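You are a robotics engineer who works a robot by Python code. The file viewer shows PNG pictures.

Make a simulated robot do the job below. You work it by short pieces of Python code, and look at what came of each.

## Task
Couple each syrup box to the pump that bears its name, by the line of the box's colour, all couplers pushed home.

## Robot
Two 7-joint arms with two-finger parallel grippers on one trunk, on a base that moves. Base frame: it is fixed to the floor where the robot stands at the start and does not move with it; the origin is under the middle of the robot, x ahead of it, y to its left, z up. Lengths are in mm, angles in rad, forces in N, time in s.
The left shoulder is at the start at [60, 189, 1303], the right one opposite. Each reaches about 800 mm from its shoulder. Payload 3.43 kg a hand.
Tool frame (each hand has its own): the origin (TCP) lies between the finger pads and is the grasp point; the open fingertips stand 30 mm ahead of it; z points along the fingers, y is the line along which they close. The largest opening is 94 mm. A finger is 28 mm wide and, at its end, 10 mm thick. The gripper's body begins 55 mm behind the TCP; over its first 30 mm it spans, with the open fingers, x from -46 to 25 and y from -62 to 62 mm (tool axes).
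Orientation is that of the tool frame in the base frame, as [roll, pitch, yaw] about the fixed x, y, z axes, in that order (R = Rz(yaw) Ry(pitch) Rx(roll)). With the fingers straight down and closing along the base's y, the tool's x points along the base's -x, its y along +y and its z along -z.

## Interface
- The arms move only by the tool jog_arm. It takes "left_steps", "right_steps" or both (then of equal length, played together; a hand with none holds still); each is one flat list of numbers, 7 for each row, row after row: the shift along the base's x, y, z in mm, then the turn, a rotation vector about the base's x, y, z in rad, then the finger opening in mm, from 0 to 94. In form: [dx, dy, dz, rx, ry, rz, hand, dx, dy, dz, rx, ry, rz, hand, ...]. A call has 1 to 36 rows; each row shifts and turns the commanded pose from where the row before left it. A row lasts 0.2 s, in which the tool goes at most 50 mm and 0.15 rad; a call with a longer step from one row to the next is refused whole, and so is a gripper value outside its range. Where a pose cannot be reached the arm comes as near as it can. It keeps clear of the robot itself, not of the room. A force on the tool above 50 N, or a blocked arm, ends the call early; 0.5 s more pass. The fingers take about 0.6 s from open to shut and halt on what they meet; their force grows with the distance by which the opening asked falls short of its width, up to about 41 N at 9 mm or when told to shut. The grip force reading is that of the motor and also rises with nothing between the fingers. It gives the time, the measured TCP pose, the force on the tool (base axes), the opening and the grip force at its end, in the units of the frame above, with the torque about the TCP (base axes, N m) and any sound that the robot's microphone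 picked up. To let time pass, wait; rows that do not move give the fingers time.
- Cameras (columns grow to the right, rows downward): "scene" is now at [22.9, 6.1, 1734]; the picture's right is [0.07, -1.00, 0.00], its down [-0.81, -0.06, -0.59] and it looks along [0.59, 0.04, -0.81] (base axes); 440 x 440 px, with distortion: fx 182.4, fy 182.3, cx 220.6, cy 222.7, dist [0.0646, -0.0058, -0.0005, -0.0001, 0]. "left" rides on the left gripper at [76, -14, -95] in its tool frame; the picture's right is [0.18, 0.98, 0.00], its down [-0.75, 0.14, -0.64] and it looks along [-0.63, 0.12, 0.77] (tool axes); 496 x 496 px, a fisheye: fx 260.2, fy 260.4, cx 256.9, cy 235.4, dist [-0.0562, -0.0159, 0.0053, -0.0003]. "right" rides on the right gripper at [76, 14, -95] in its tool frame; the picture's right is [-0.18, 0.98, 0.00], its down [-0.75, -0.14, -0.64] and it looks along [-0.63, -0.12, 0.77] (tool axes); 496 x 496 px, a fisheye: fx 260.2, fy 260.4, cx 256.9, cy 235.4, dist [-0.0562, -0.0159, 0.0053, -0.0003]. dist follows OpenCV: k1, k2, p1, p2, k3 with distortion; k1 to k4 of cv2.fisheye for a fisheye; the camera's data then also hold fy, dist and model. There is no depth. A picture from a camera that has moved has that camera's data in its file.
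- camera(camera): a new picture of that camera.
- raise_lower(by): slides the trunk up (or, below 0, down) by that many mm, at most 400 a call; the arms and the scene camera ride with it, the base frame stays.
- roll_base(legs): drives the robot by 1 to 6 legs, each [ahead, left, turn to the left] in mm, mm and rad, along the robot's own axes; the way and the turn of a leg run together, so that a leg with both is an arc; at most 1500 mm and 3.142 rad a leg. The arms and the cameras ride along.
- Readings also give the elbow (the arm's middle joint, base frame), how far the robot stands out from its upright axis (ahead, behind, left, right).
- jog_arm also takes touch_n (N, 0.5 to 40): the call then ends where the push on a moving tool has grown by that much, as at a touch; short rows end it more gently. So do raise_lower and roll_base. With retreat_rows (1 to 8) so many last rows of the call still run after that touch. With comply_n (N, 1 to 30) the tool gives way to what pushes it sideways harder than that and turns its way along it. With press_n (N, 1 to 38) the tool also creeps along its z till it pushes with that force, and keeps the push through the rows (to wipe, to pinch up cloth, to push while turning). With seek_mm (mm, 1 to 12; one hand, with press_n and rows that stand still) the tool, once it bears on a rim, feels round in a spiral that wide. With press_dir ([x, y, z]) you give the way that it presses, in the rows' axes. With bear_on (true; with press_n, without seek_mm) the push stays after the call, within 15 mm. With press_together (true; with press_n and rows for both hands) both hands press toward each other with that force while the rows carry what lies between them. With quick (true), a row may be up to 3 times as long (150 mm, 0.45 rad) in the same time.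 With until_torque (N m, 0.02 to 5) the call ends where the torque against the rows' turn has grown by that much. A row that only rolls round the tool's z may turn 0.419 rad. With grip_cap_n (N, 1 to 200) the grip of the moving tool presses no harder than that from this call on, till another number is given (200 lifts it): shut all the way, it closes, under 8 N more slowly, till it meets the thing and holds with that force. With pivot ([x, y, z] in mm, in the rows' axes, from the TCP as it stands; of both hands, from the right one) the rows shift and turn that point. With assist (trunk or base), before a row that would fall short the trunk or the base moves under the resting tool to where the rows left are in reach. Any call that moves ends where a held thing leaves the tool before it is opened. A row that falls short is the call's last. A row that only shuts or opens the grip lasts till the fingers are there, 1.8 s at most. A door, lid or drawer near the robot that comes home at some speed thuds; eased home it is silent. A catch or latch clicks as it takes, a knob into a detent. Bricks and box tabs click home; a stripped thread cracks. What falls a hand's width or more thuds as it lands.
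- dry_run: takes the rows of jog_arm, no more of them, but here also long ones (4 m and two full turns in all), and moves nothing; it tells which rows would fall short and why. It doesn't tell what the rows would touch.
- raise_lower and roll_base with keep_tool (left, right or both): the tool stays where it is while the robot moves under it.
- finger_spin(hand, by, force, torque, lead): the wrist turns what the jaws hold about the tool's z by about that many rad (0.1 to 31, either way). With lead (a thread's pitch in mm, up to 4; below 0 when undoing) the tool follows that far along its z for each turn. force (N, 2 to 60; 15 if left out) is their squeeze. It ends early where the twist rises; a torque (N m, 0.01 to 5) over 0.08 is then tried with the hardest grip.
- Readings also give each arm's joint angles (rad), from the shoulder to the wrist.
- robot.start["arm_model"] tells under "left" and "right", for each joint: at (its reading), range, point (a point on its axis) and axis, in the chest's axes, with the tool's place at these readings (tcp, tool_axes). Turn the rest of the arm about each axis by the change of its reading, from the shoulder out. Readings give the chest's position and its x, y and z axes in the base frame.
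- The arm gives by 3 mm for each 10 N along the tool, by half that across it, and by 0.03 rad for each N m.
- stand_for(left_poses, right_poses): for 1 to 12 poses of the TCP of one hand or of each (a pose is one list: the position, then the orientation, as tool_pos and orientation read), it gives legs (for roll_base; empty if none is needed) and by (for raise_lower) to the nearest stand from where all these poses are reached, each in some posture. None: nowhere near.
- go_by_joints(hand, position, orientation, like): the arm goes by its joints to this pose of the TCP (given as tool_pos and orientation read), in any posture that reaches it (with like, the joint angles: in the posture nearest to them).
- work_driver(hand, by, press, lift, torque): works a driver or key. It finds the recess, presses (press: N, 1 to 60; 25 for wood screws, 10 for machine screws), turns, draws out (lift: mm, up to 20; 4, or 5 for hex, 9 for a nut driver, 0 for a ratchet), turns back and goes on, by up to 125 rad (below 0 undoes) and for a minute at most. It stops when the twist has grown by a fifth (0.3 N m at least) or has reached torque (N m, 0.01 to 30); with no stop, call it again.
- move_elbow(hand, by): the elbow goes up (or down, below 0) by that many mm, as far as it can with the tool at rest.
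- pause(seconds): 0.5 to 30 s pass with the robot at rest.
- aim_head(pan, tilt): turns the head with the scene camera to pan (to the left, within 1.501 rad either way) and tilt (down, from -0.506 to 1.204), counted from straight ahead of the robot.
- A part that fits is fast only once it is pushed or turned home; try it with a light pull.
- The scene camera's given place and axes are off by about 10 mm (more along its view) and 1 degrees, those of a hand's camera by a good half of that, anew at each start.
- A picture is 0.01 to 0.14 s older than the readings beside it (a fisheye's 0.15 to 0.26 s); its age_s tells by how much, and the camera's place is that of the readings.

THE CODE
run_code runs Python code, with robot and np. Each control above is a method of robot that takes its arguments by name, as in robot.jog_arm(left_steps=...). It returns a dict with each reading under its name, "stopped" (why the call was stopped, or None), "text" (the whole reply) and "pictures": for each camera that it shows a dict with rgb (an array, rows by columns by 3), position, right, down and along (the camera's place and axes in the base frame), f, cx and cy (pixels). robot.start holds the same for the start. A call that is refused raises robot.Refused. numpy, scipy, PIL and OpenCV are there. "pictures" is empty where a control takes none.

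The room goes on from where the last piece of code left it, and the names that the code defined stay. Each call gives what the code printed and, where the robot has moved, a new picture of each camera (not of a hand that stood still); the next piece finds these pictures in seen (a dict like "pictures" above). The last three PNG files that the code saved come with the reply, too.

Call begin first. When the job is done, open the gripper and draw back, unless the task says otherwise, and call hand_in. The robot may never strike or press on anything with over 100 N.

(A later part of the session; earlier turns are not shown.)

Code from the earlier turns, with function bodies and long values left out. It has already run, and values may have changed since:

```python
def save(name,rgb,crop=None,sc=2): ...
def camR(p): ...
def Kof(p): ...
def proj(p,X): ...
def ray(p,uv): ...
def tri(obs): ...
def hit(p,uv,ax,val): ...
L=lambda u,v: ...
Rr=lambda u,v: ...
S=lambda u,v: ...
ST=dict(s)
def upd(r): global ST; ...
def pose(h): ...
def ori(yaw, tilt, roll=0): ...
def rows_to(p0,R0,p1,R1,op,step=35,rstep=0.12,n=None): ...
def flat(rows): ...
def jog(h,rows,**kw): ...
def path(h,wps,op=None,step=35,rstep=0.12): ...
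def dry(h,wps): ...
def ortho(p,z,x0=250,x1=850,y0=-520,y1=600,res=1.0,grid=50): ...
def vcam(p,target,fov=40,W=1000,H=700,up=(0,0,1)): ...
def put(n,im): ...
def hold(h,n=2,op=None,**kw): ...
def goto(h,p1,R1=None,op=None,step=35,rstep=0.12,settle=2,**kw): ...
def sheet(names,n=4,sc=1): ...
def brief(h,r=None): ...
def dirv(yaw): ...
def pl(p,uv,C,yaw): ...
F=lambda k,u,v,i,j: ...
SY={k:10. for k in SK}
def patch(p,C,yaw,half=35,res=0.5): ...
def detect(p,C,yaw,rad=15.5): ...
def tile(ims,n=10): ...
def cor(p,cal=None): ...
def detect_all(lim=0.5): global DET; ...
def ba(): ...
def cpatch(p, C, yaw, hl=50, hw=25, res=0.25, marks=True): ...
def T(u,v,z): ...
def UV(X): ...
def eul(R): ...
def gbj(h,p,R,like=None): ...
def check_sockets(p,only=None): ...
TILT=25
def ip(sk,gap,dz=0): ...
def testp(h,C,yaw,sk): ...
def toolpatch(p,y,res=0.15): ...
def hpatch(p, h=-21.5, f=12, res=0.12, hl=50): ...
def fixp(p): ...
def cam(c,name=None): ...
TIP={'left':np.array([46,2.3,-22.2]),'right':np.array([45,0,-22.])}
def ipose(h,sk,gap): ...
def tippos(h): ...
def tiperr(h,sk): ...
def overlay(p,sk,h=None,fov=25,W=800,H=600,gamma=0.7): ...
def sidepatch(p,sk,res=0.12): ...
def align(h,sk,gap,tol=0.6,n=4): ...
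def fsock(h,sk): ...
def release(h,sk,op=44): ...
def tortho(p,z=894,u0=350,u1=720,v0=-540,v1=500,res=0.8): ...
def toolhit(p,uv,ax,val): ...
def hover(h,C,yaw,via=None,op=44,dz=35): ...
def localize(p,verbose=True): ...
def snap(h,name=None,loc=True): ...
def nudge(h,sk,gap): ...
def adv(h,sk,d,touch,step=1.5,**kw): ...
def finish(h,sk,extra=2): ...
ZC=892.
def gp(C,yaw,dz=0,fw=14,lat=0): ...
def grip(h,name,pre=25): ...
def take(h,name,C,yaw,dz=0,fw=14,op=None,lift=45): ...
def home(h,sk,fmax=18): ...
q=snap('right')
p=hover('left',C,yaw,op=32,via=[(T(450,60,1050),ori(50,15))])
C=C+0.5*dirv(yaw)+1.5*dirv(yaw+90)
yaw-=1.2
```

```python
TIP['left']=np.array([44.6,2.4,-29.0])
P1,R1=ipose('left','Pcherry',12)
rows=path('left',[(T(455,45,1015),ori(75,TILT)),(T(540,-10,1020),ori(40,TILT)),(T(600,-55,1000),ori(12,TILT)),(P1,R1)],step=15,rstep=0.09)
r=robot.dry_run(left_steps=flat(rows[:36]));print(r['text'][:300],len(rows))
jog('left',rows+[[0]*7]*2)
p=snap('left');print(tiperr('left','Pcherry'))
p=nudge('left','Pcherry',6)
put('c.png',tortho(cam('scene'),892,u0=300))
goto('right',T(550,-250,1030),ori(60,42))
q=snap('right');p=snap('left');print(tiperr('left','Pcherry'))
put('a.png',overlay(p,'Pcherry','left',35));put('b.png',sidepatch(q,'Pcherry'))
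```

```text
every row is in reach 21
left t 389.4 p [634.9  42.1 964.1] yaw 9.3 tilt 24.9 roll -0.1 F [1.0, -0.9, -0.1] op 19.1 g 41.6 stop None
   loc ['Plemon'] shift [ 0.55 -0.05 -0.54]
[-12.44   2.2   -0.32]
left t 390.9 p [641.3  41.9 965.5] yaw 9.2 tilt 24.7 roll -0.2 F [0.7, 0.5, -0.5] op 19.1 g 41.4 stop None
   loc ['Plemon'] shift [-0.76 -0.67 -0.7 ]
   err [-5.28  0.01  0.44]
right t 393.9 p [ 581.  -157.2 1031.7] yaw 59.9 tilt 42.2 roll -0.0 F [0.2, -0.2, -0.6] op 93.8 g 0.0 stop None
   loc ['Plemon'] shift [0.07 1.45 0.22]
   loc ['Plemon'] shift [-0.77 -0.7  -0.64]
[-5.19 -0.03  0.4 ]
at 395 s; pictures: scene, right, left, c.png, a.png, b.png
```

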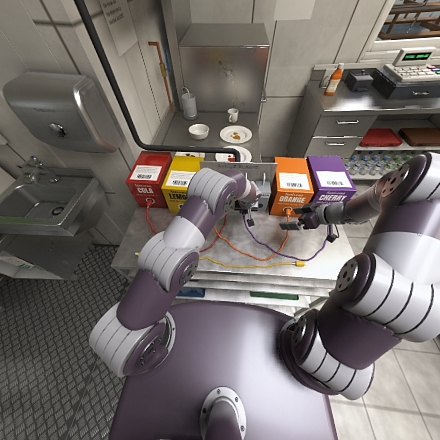

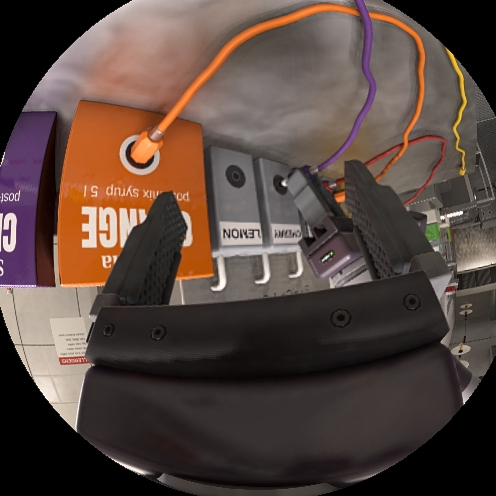

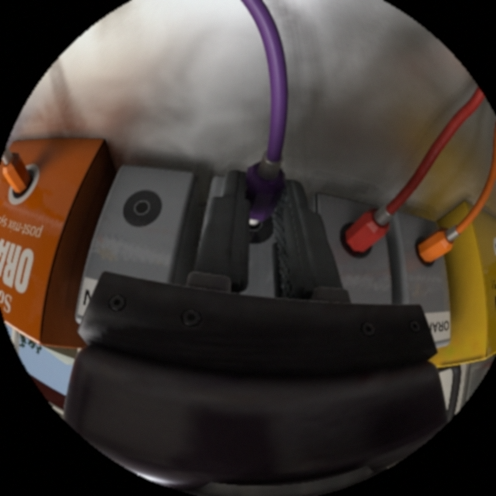

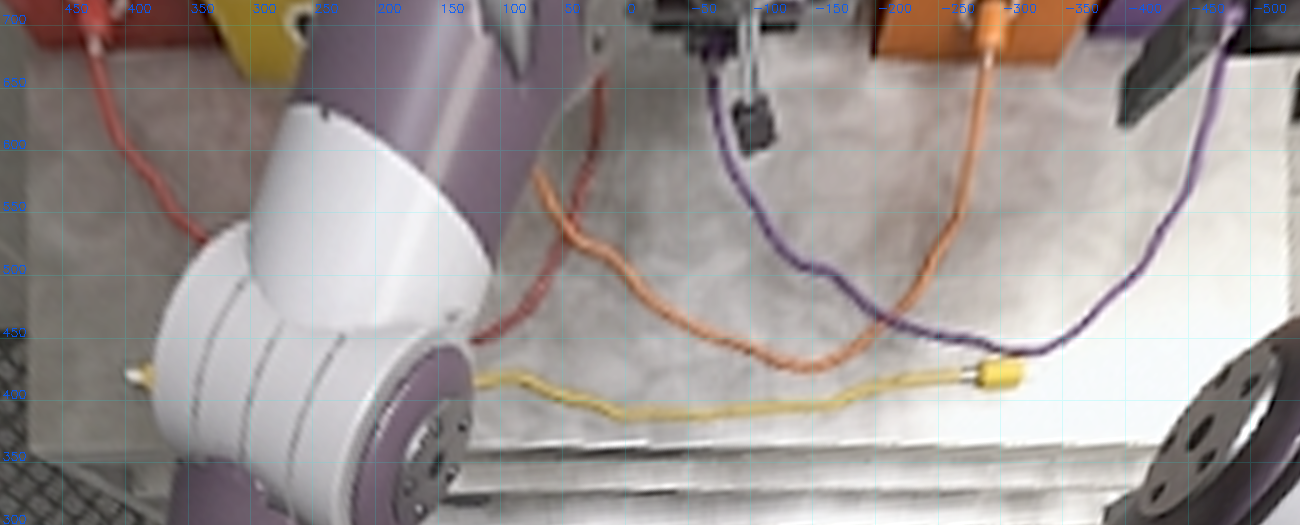

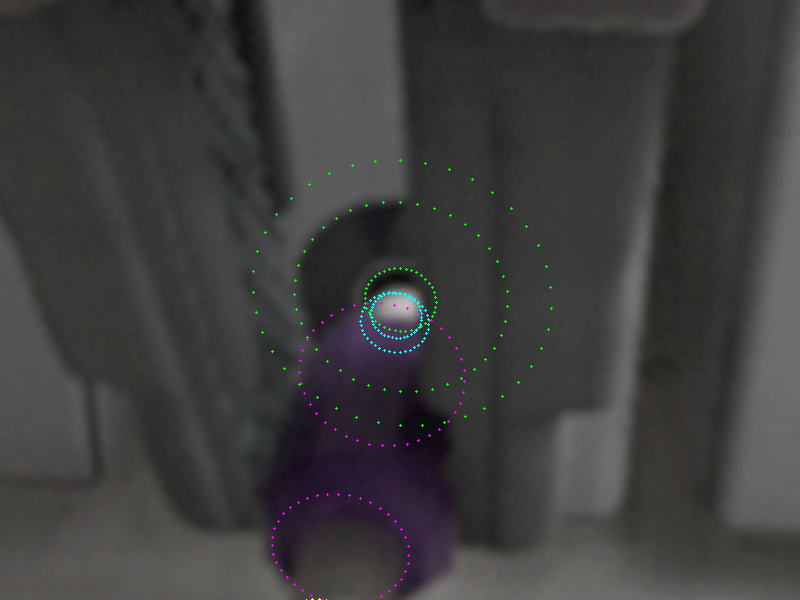

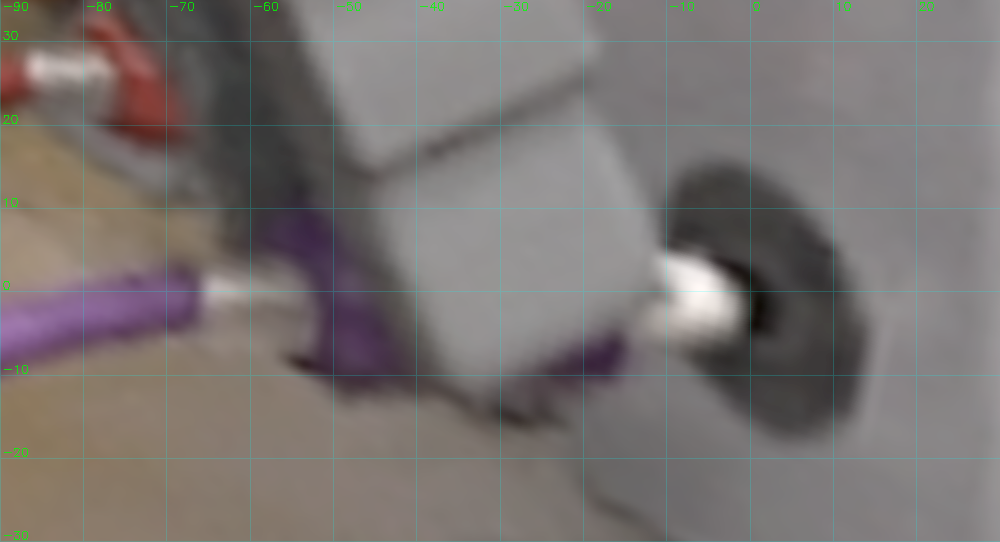

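```python
d=0.5*dirv(SY['Pcherry']+90)+[0,0,-0.3]
jog('left',[[*d,0,0,0,0]]+[[0]*7])
p=adv('left','Pcherry',12,7)
if p['e'][0]>3.5: p=home('left','Pcherry')
put('a.png',overlay(p,'Pcherry','left',35))
q=snap('right');put('b.png',sidepatch(q,'Pcherry'))
```

```text
left t 395.6 p [641.5  41.9 965.4] yaw 9.2 tilt 24.7 roll -0.2 F [-0.1, -0.4, 0.6] op 19.1 g 40.1 stop None
left t 397.4 p [650.9  43.2 964.3] yaw 9.5 tilt 24.4 roll -0.0 F [-5.2, 2.5, -0.6] op 19.1 g 41.0 stop None
   tip [ 4.47  0.83 -0.75] F [-4.44  3.67 -0.4 ] T [0.08, 0.16, 0.19] 
left t 399.5 p [658.2  45.8 963.3] yaw 9.7 tilt 24.2 roll 0.2 F [-5.1, 3.1, -0.7] op 19.1 g 40.6 stop None
   tip [11.18  1.52 -0.71] F [-5.04  3.42 -0.78] T [0.06, 0.17, 0.17] 
left t 401.0 p [659.7  46.  963.8] yaw 9.5 tilt 24.0 roll 0.1 F [-9.5, 2.3, -0.7] op 19.1 g 40.9 stop None
   tip [11.57  1.71 -0.14] F [-9.02  3.59 -0.54] T [0.05, 0.28, 0.15] 
left t 402.4 p [660.2  45.9 964.5] yaw 9.5 tilt 23.8 roll 0.1 F [-13.5, 1.4, -0.1] op 19.1 g 41.2 stop None
   tip [13.72  1.46 -0.66] F [-12.71   2.72   0.31] T [0.04, 0.35, 0.12] 
left t 403.9 p [664.5  46.6 965.3] yaw 9.4 tilt 23.9 roll 0.1 F [-11.7, 1.3, -1.2] op 19.1 g 40.5 stop None
    >> heard: snap
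   tip [17.54  1.51 -0.65] F [-11.53   2.88  -0.03] T [0.05, 0.3, 0.09] SNAP
   loc ['Plemon'] shift [-0.46  0.36  0.6 ]
at 405 s; pictures: scene, left, a.png, b.png
```

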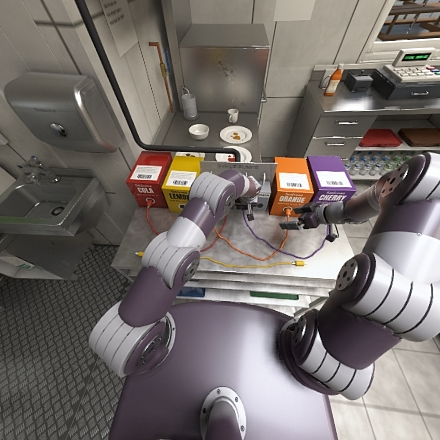

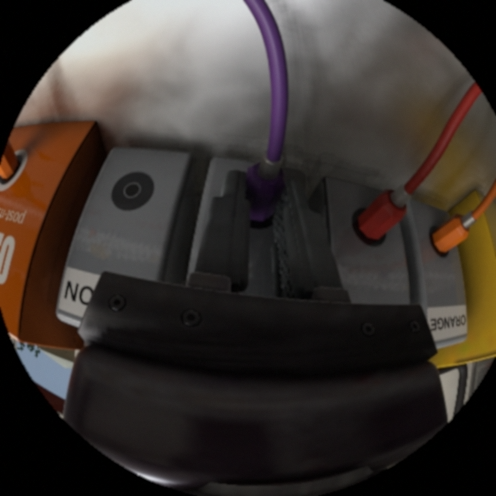

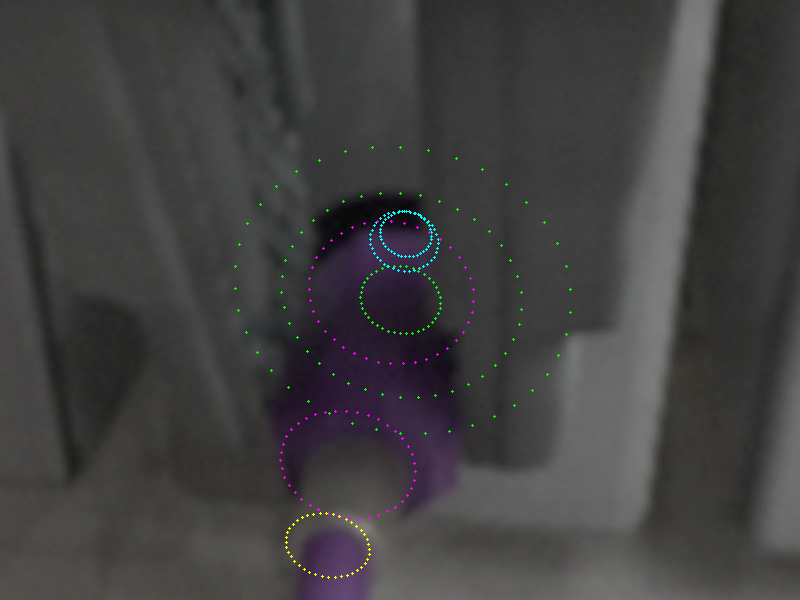

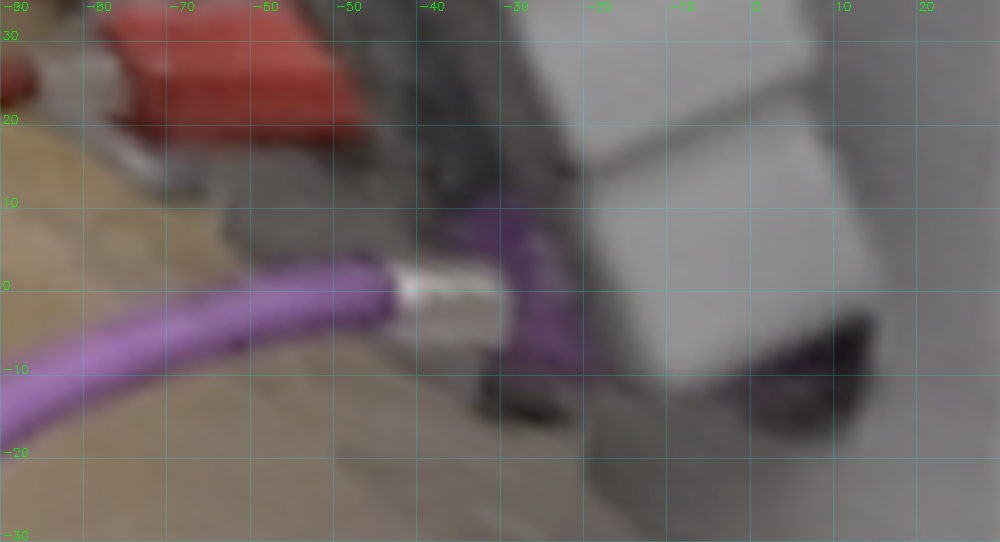

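```python
finish('left','Pcherry',2)
release('left','Pcherry',38)
q=snap('right');put('b.png',sidepatch(q,'Pcherry'))
jog('left',path('left',[(T(540,50,1090),ori(10,20)),(T(460,350,1060),ori(10,5))],op=60)+[[0]*6+[94]]*3)
goto('right',T(470,-280,1050),ori(10,5))
q=snap('right');p=snap('left')
put('a.png',tortho(q,892,u0=350,u1=600,v0=-450,v1=0,res=0.4));put('c.png',tortho(p,892,u0=350,u1=600,v0=50,v1=500,res=0.4))
```

```text
left t 405.7 p [664.5  46.6 965.3] yaw 9.4 tilt 23.9 roll 0.1 F [-14.8, 0.8, 1.4] op 19.1 g 40.9 stop None
   tip [17.55  1.51 -0.67] F [-14.66   2.44   1.64] T [0.0, 0.32, 0.08] 
left t 407.7 p [664.3  46.6 965. ] yaw 9.4 tilt 24.4 roll 0.0 F [-1.0, 3.4, -1.6] op 19.1 g 41.2 stop None
   tip [17.02  1.66 -0.27] F [-0.66  4.   -2.05] T [0.1, 0.11, 0.13] 
left t 408.9 p [664.1  46.6 964.8] yaw 9.6 tilt 24.8 roll 0.0 F [2.6, 3.5, -2.8] op 19.1 g 41.3 stop None
   tip [17.32  1.54 -0.58] F [ 4.16  3.11 -2.7 ] T [0.07, 0.0, 0.1] 
left t 410.1 p [664.1  46.6 964.9] yaw 9.4 tilt 24.6 roll 0.0 F [2.2, 3.0, -3.8] op 19.1 g 41.3 stop None
   tip [17.7   1.3  -0.77] F [ 2.56  2.29 -4.49] T [0.06, 0.07, 0.12] 
left t 412.1 p [664.3  46.6 964.9] yaw 9.5 tilt 24.4 roll 0.1 F [0.3, 0.3, -0.4] op 38.1 g 0.1 stop None
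left t 414.0 p [ 620.8   37.9 1019.9] yaw 9.6 tilt 24.9 roll -0.3 F [0.3, 0.0, -0.2] op 38.1 g 0.1 stop None
   loc ['Plemon'] shift [ 0.69 -0.25  0.45]
left t 419.1 p [ 401.   417.8 1063.7] yaw 9.7 tilt 4.9 roll 0.0 F [-0.1, 0.0, -0.3] op 93.8 g 0.1 stop None
right t 422.1 p [ 507.6 -203.  1049.4] yaw 10.5 tilt 5.0 roll 0.1 F [0.3, 0.9, 0.6] op 93.8 g 0.0 stop None
   loc [] shift [-0.06 -0.05  0.27]
   loc [] shift [-0.26  0.21 -0.55]
at 423 s; pictures: scene, right, left, b.png, a.png, c.png
```

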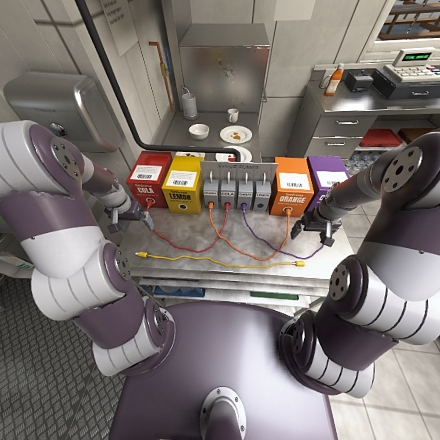

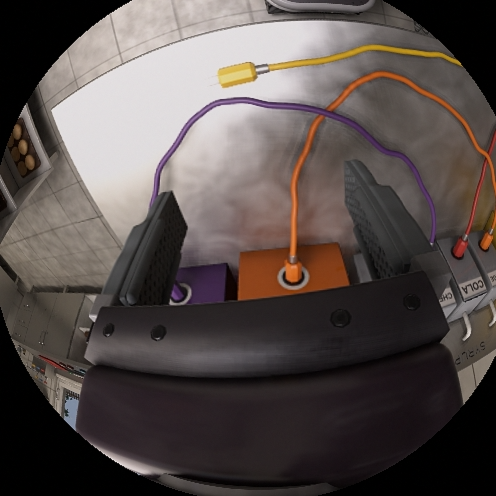

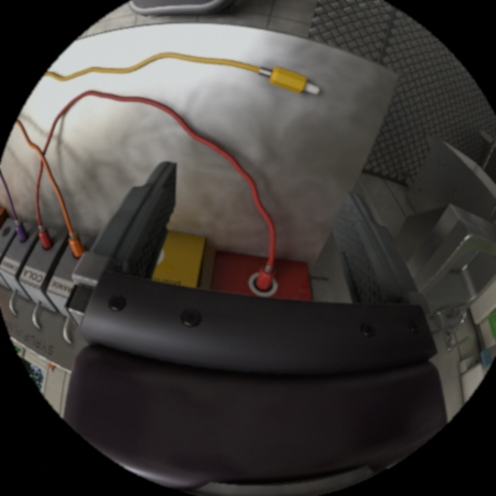

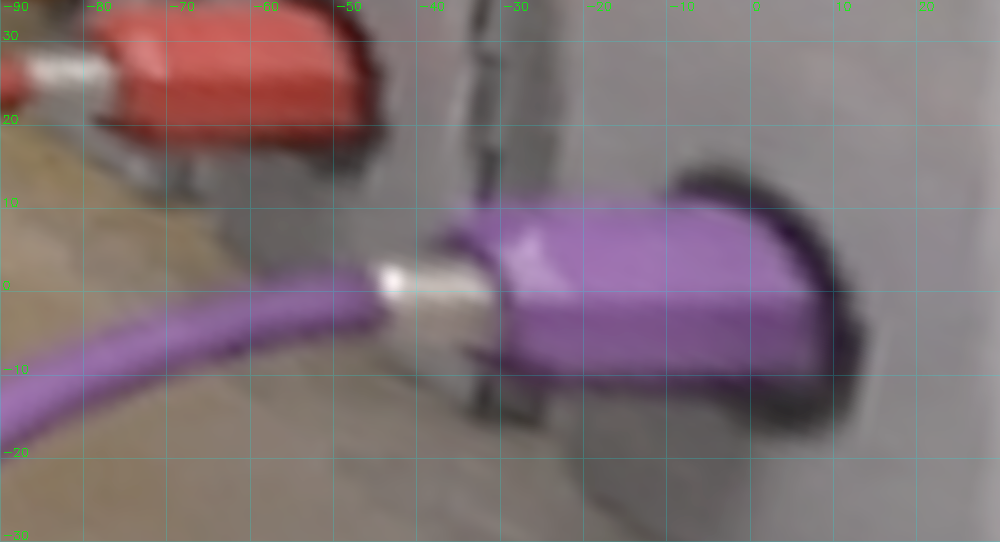

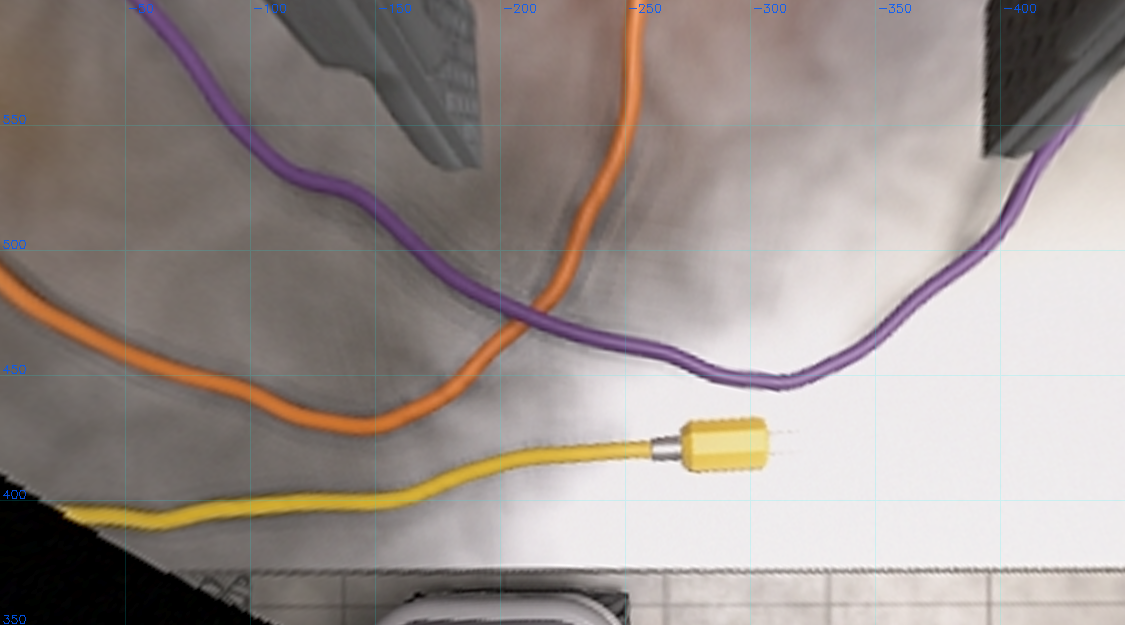

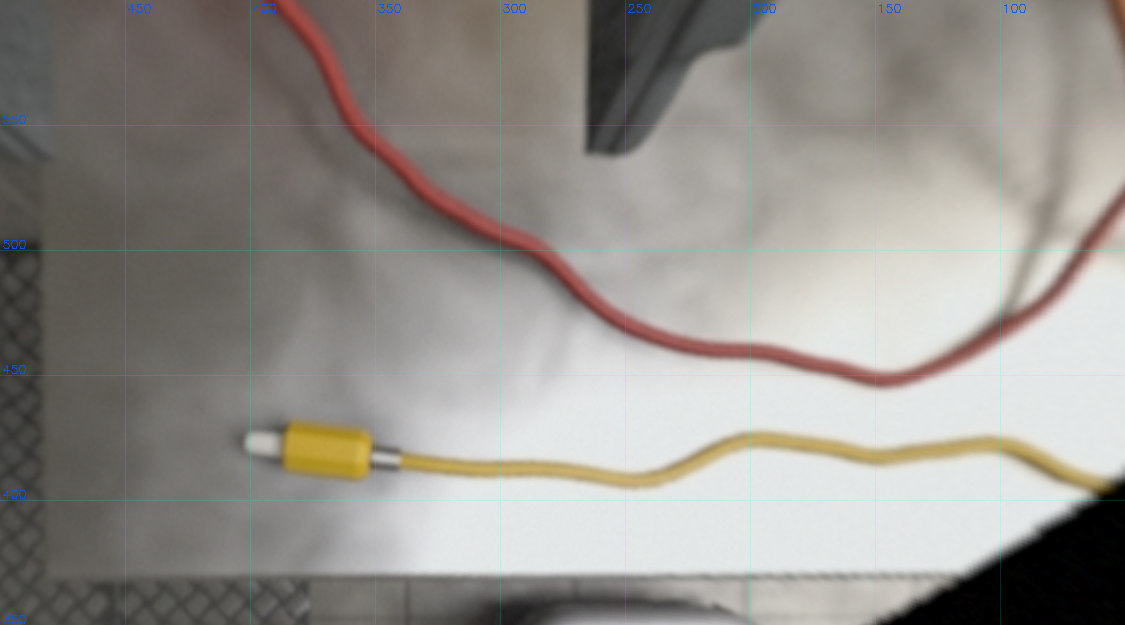

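```python
CR=T(422.3,-290,ZC);yawR=-77.5
CL=T(419.5,369.5,ZC);yawL=92.7
p=hover('left',CL,yawL,op=44,via=[(T(440,350,1050),ori(50,15))]);put('b.png',cpatch(cor(p),CL,yawL,res=0.12))
p=hover('right',CR,yawR,op=32,via=[(T(440,-270,1050),ori(-35,15))])
```

```text
left t 427.3 p [354.5 407.1 949.4] yaw 92.7 tilt 24.8 roll -0.2 F [-0.4, -0.2, 0.0] op 44.0 g 0.0 stop None
   loc [] shift [ 0.15  0.11 -0.57]
right t 432.0 p [ 457.2 -196.7  949.6] yaw -77.5 tilt 25.1 roll 0.0 F [0.0, 0.4, 0.4] op 31.6 g 0.0 stop None
   loc [] shift [-0.23 -0.18 -0.55]
at 433 s; pictures: scene, right, left, b.png, a.png
```

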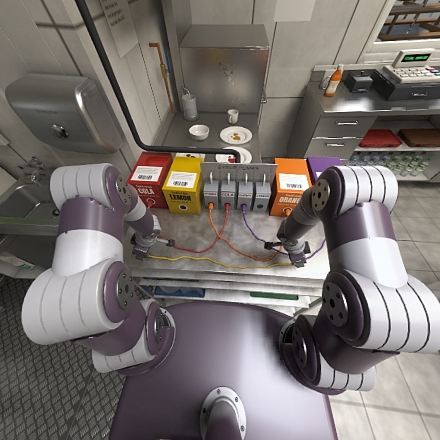

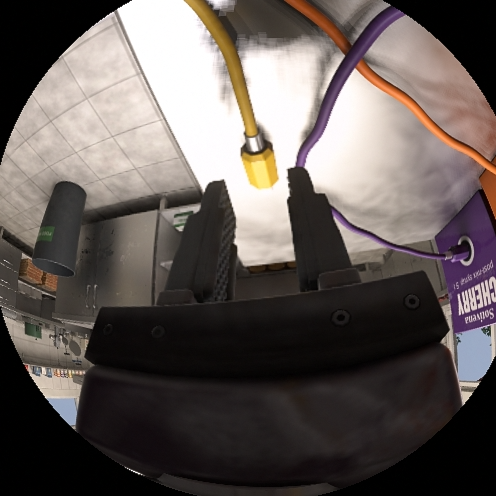

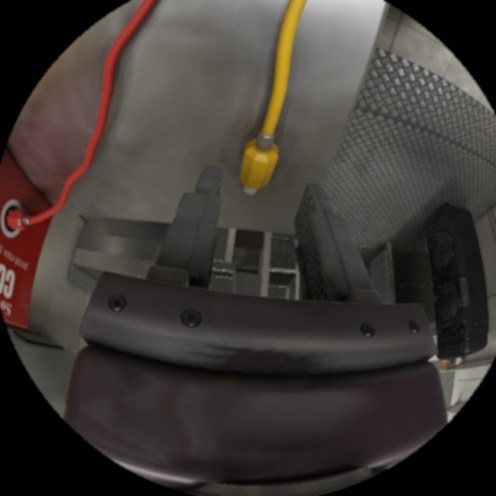

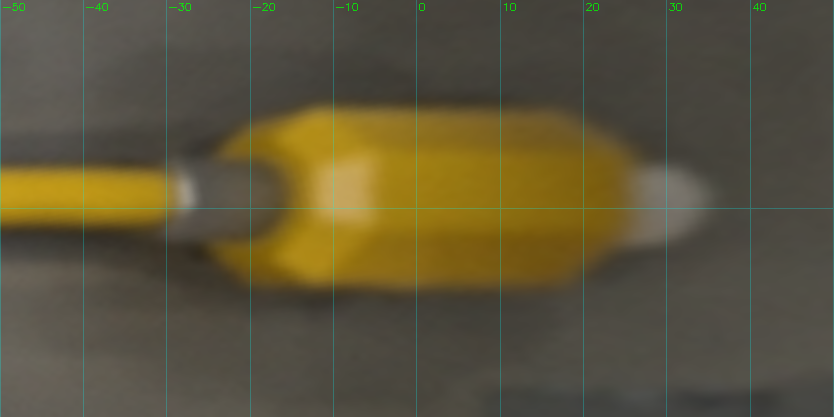

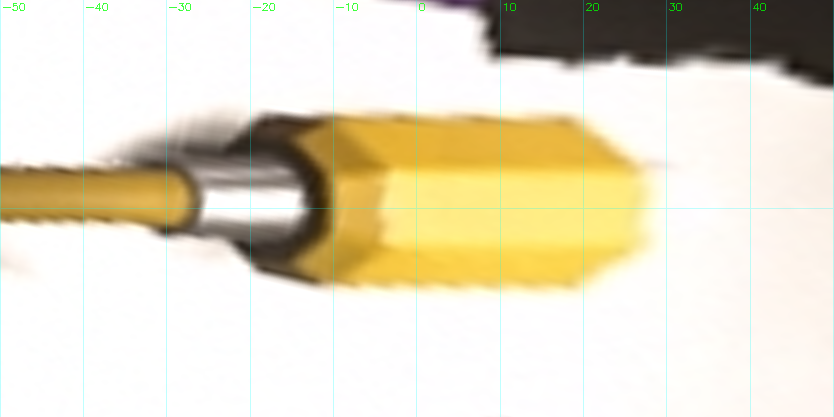

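```python
CL=CL+0.5*dirv(yawL)+1.3*dirv(yawL+90);yawL-=0.8
CR=CR+1.7*dirv(yawR)+0.8*dirv(yawR+90);yawR-=0.8
hR=take('right','yellowR',CR,yawR,fw=16,op=30,lift=8)
import shutil;shutil.copy('a.png','b.png')
hL=take('left','yellowL',CL,yawL,fw=16,lift=8)
```

```text
right t 433.9 p [ 462.7 -203.7  925.4] yaw -78.5 tilt 25.0 roll -0.2 F [-0.3, -0.4, 0.5] op 30.5 g 0.1 stop None
   loc [] shift [-0.22 -0.03  0.01]
right t 436.1 p [ 457.7 -204.9  915.8] yaw -78.1 tilt 25.0 roll 0.3 F [0.2, -0.2, 0.0] op 30.5 g 0.1 stop None
   loc [] shift [-0.71  0.65  0.34]
at [ 459.58 -205.86  915.42] aim [ 460.65 -205.04  915.3 ]
right t 438.3 p [ 457.7 -205.   915.7] yaw -78.2 tilt 24.6 roll 0.2 F [0.7, 0.8, 1.1] op 19.1 g 40.4 stop None
   loc [] shift [-0.67  0.19  0.03]
grasp [ 459.01 -205.1   915.66]
right t 439.8 p [ 457.8 -207.1  923.1] yaw -78.2 tilt 24.6 roll 0.2 F [-0.4, -1.2, 0.2] op 19.1 g 41.3 stop None
   loc [] shift [-0.69 -0.48 -0.27]
h -24.235389406158447
left t 441.6 p [356.2 414.7 922.9] yaw 92.0 tilt 25.2 roll 0.3 F [0.1, -0.3, 0.0] op 44.0 g 0.0 stop None
   loc [] shift [-0.36 -0.23 -0.71]
left t 443.6 p [357.1 415.2 916.2] yaw 91.9 tilt 25.2 roll 0.3 F [0.1, 0.2, -0.2] op 44.0 g 0.1 stop None
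   loc [] shift [-0.16  0.02 -0.2 ]
at [357.32 415.21 916.47] aim [356.81 416.03 915.3 ]
left t 445.8 p [357.  415.5 916.1] yaw 91.8 tilt 24.9 roll 0.0 F [-0.4, 0.8, -0.3] op 19.0 g 41.3 stop None
   loc [] shift [ 0.02 -0.38 -0.26]
grasp [356.89 416.14 916.37]
left t 447.2 p [356.9 417.6 923.2] yaw 91.8 tilt 24.9 roll -0.0 F [-0.1, -0.5, -0.1] op 19.0 g 41.2 stop None
   loc [] shift [ 0.12  0.3  -0.56]
h -25.120997329823695
at 448 s; pictures: scene, right, left, b.png, a.png
```

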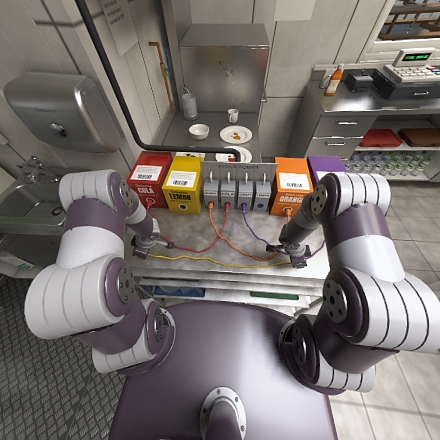

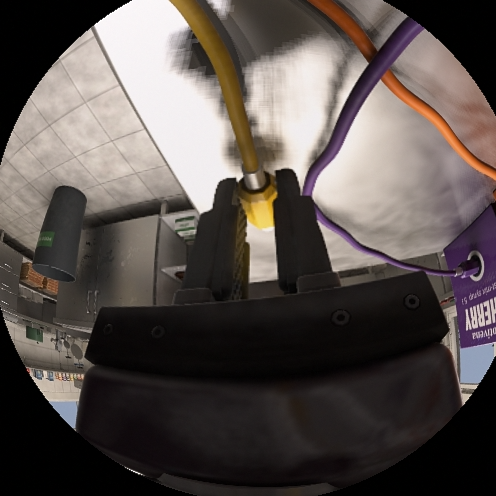

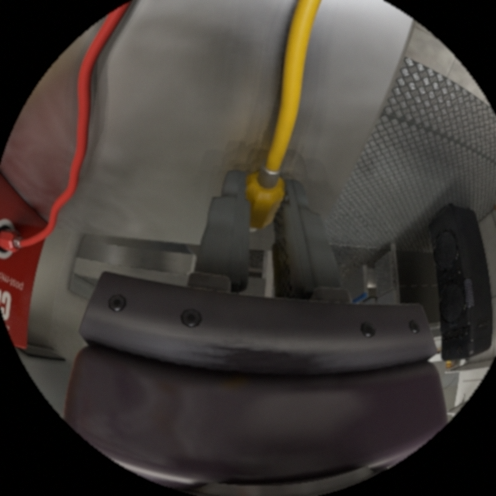

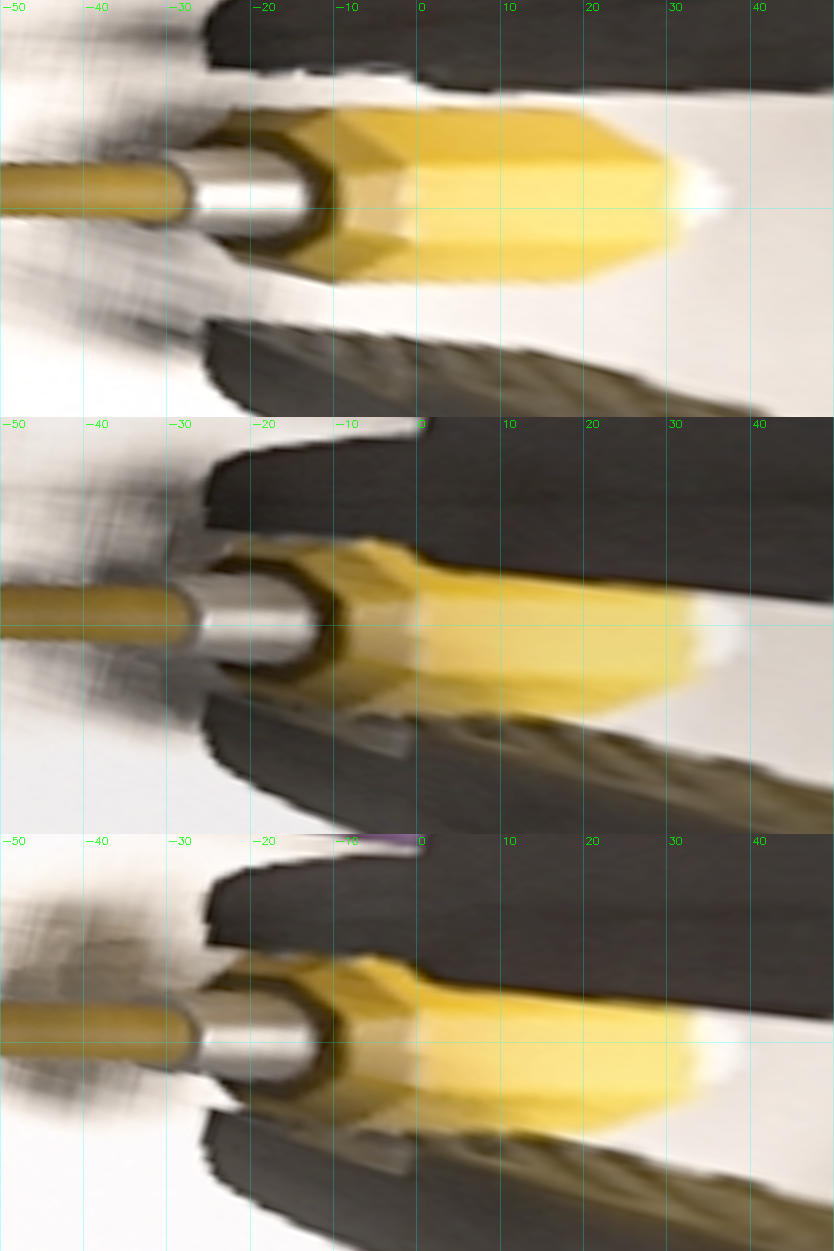

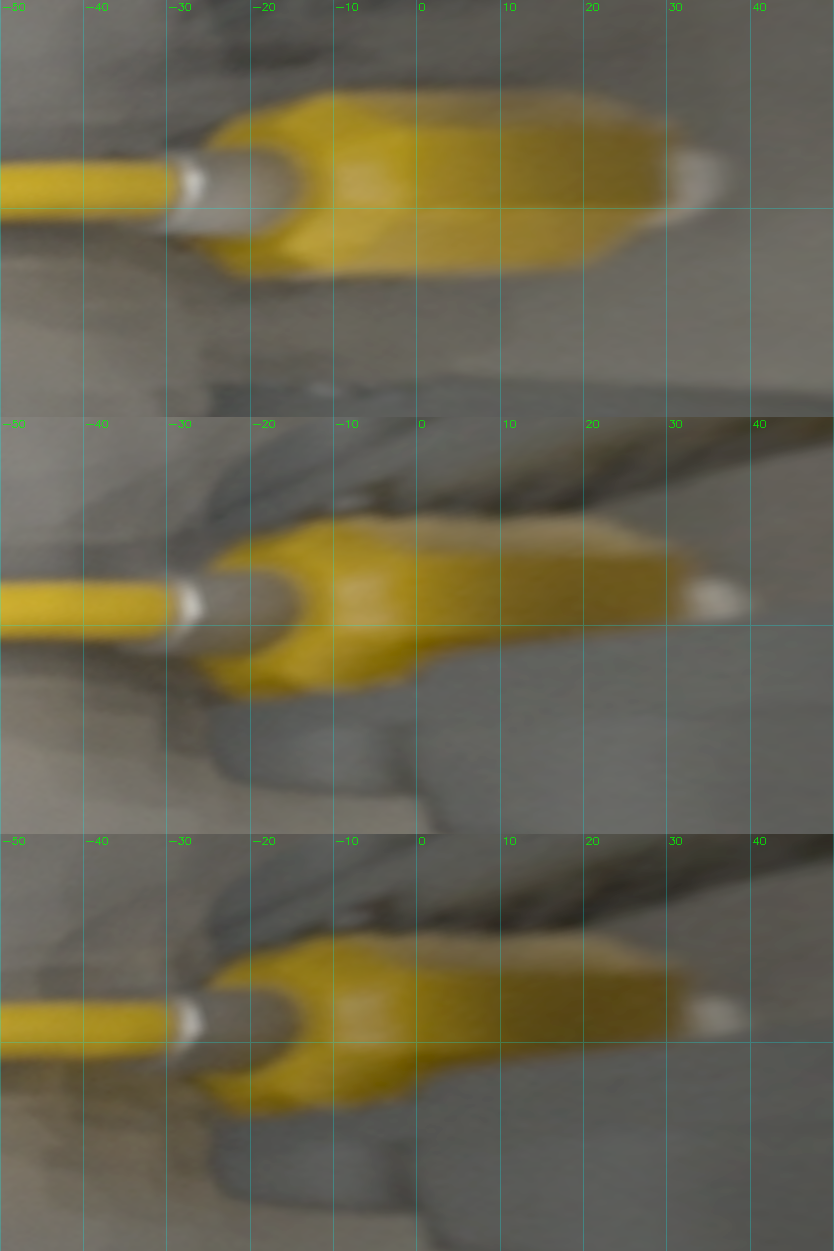

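```python
TIP['right']=np.array([47.2,0.0,-24.0]);TIP['left']=np.array([47.3,1.8,-24.9])
PL,RL=ipose('left','Blemon',10);PR,RR=ipose('right','Plemon',10)
wl=[(T(435,315,1000),ori(82,TILT)),(T(515,262,1025),ori(48,TILT)),(T(575,238,1005),ori(12,TILT)),(PL,RL)]
wr=[(T(438,-235,1000),ori(-67,TILT)),(T(535,-172,1025),ori(-32,TILT)),(T(605,-140,1005),ori(5,TILT)),(PR,RR)]
pl0,Rl0=pose('left');pr0,Rr0=pose('right');rl=[];rr=[]
for (a,A),(b,B),n in zip(wl,wr,[7,8,8,5]):
    rl+=rows_to(pl0,Rl0,a,A,0,n=n);rr+=rows_to(pr0,Rr0,b,B,0,n=n);pl0,Rl0,pr0,Rr0=a,A,b,B
rl+=[[0]*7]*2;rr+=[[0]*7]*2
r=robot.dry_run(left_steps=flat(rl),right_steps=flat(rr));print(r['text'][:400])
if 'every row is in reach' in r['text']:
    r=upd(robot.jog_arm(left_steps=flat(rl),right_steps=flat(rr)));brief('left',r);brief('right')
    p=snap('left');q=snap('right');print(tiperr('left','Blemon'),tiperr('right','Plemon'))
    p=nudge('left','Blemon',5);q=nudge('right','Plemon',5)
    put('a.png',overlay(p,'Blemon','left',35));put('b.png',overlay(q,'Plemon','right',35));put('c.png',tortho(cam('scene'),892,u0=300))
```

```text
left hand would fall short: row 23 (row 23: the arm can't take that pose from this posture; short by 8.0 mm and 0.07 rad; another posture of the arm reaches the last pose; with assist the robot looks for a place from which the rows are in reach)
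at 448 s; pictures: scene
```

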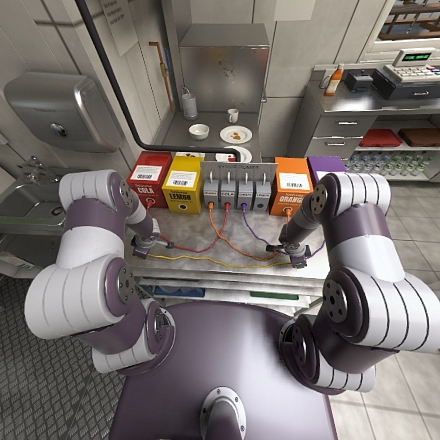

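```python
print(ST['left_joint angles'],ST['right_joint angles'],ST['left_elbow'],ST['chest position'])
def two(wl,wr,ns):
    pl0,Rl0=pose('left');pr0,Rr0=pose('right');rl=[];rr=[]
    for (a,A),(b,B),n in zip(wl,wr,ns):
        rl+=rows_to(pl0,Rl0,a,A,0,n=n);rr+=rows_to(pr0,Rr0,b,B,0,n=n);pl0,Rl0,pr0,Rr0=a,A,b,B
    return rl+[[0]*7]*2,rr+[[0]*7]*2
for tl in (20,15):
    wl=[(T(435,315,1000),ori(82,TILT)),(T(515,262,1025),ori(48,tl)),(T(580,238,1005),ori(8,tl)),(PL,RL)]
    rl,rr=two(wl,wr,[7,8,8,5])
    r=robot.dry_run(left_steps=flat(rl),right_steps=flat(rr));print(tl,r['text'][:400])
```

```text
[0.271, 0.213, 0.99, 1.684, -1.396, 0.407, 2.515] [0.009, 0.278, 0.88, 1.78, -1.208, 0.461, 2.679] [268.9, 285.8, 1366.3] [61.8, 11.1, 1181.9]
20 every row is in reach
15 every row is in reach
at 448 s; pictures: scene
```

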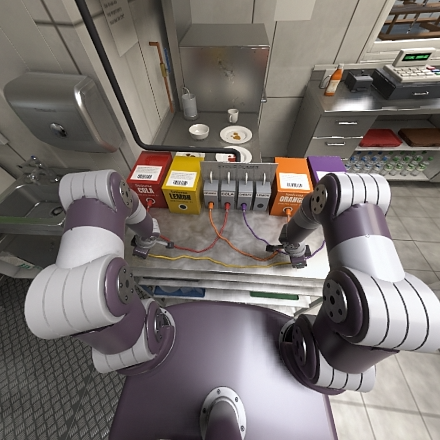

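```python
r=upd(robot.jog_arm(left_steps=flat(rl),right_steps=flat(rr)));brief('left',r);brief('right');print(ST['left_joint angles'],ST['right_joint angles'])
p=snap('left');q=snap('right');print(tiperr('left','Blemon'),tiperr('right','Plemon'))
put('a.png',overlay(p,'Blemon','left',35));put('b.png',overlay(q,'Plemon','right',35));put('c.png',tortho(cam('scene'),892,u0=300))
```

```text
left t 453.8 p [556.6 326.4 958.8] yaw 7.9 tilt 24.6 roll -0.1 F [-0.2, -0.2, -0.4] op 19.0 g 41.1 stop None
right t 453.8 p [648.2 -35.5 959.1] yaw 8.9 tilt 25.5 roll 0.2 F [-0.1, 0.0, 0.2] op 19.1 g 40.6 stop None
[0.119, 0.532, 0.534, 1.578, 0.74, 0.093, -0.866] [-0.115, 0.817, 0.084, 1.728, -0.618, 0.084, 0.726]
   loc [] shift [ 0.09 -0.07  0.12]
   loc [] shift [ 0.13 -0.06 -0.09]
[-9.16 -2.16 -1.57] [-8.7   0.52  0.34]
at 455 s; pictures: scene, right, left, a.png, b.png, c.png
```

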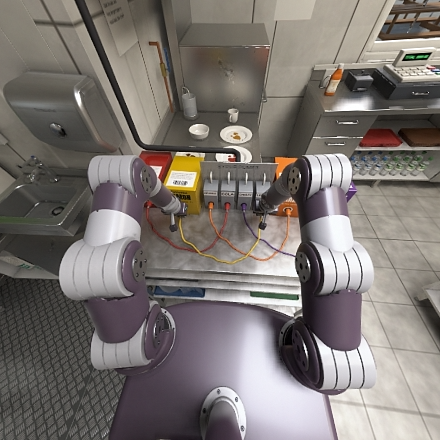

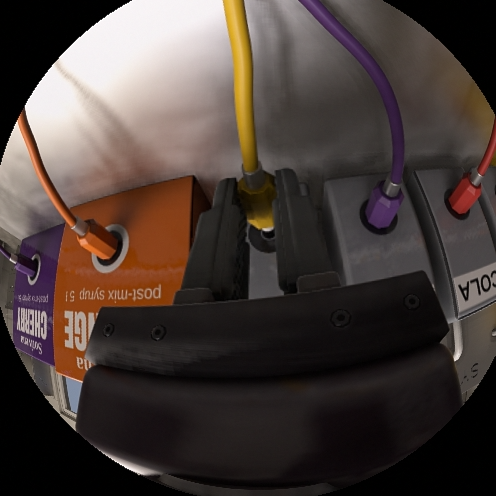

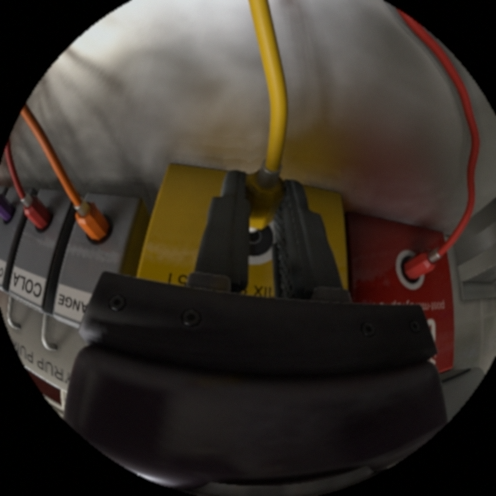

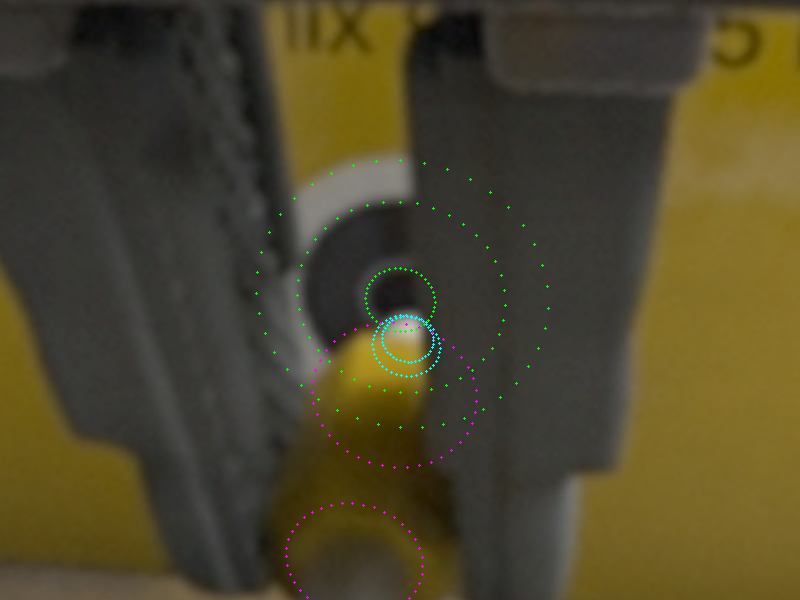

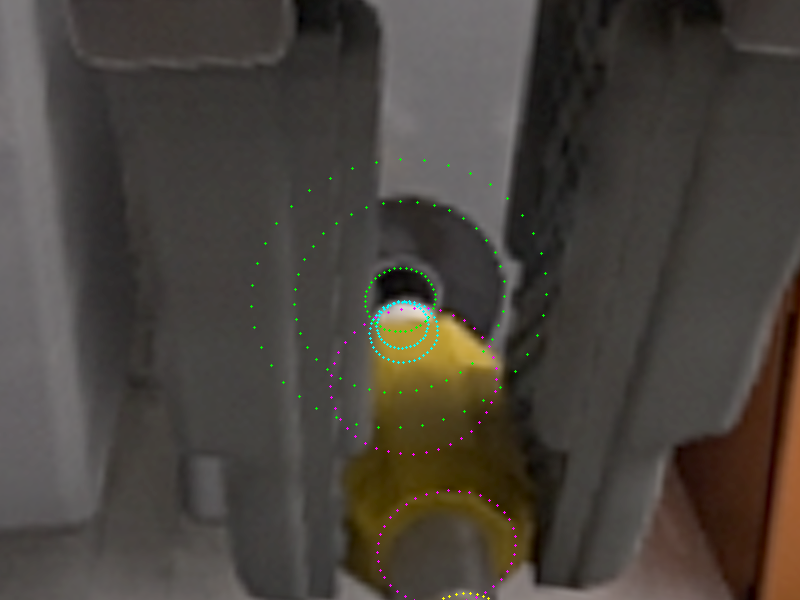

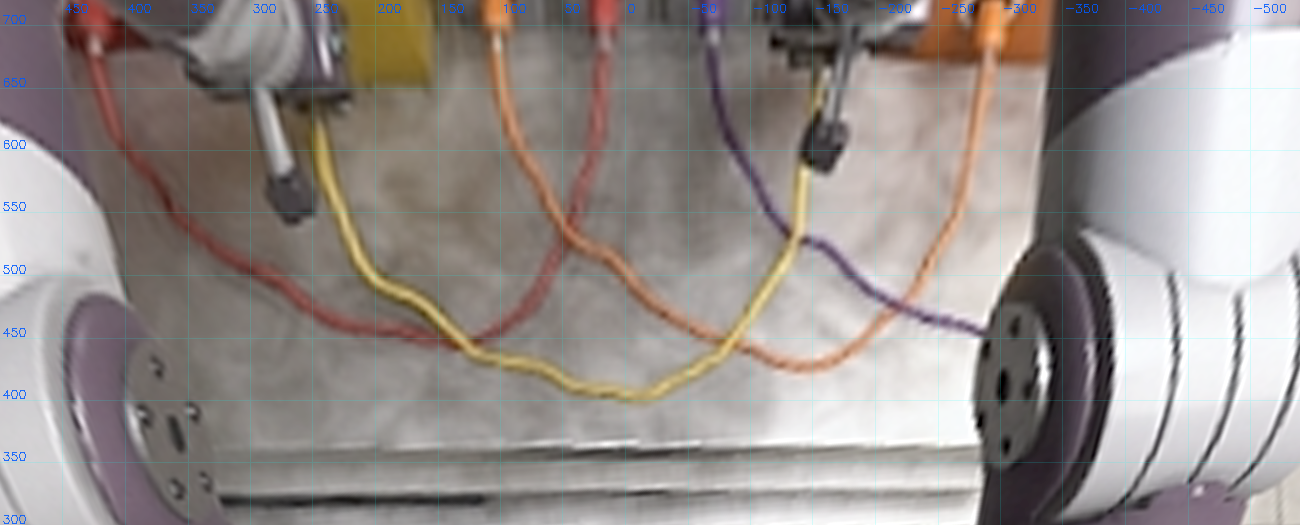

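```python
p=nudge('left','Blemon',4)
TIP['right']=np.array([47.2,0.2,-24.5])
q=nudge('right','Plemon',4)
put('a.png',overlay(p,'Blemon','left',35));put('b.png',overlay(q,'Plemon','right',35))
```

```text
left t 455.9 p [560.8 328.9 962.1] yaw 7.9 tilt 25.2 roll -0.2 F [0.1, -1.0, -0.3] op 19.0 g 40.4 stop None
   loc [] shift [-0.15 -0.45  0.25]
   err [-5.43  1.05  1.63]
right t 457.4 p [652.4 -37.  959.4] yaw 9.0 tilt 24.9 roll 0.1 F [-0.3, 0.1, -1.1] op 19.1 g 41.1 stop None
   loc [] shift [-0.47 -0.6  -0.16]
   err [-3.83 -0.34 -0.35]
at 458 s; pictures: scene, right, left, a.png, b.png
```

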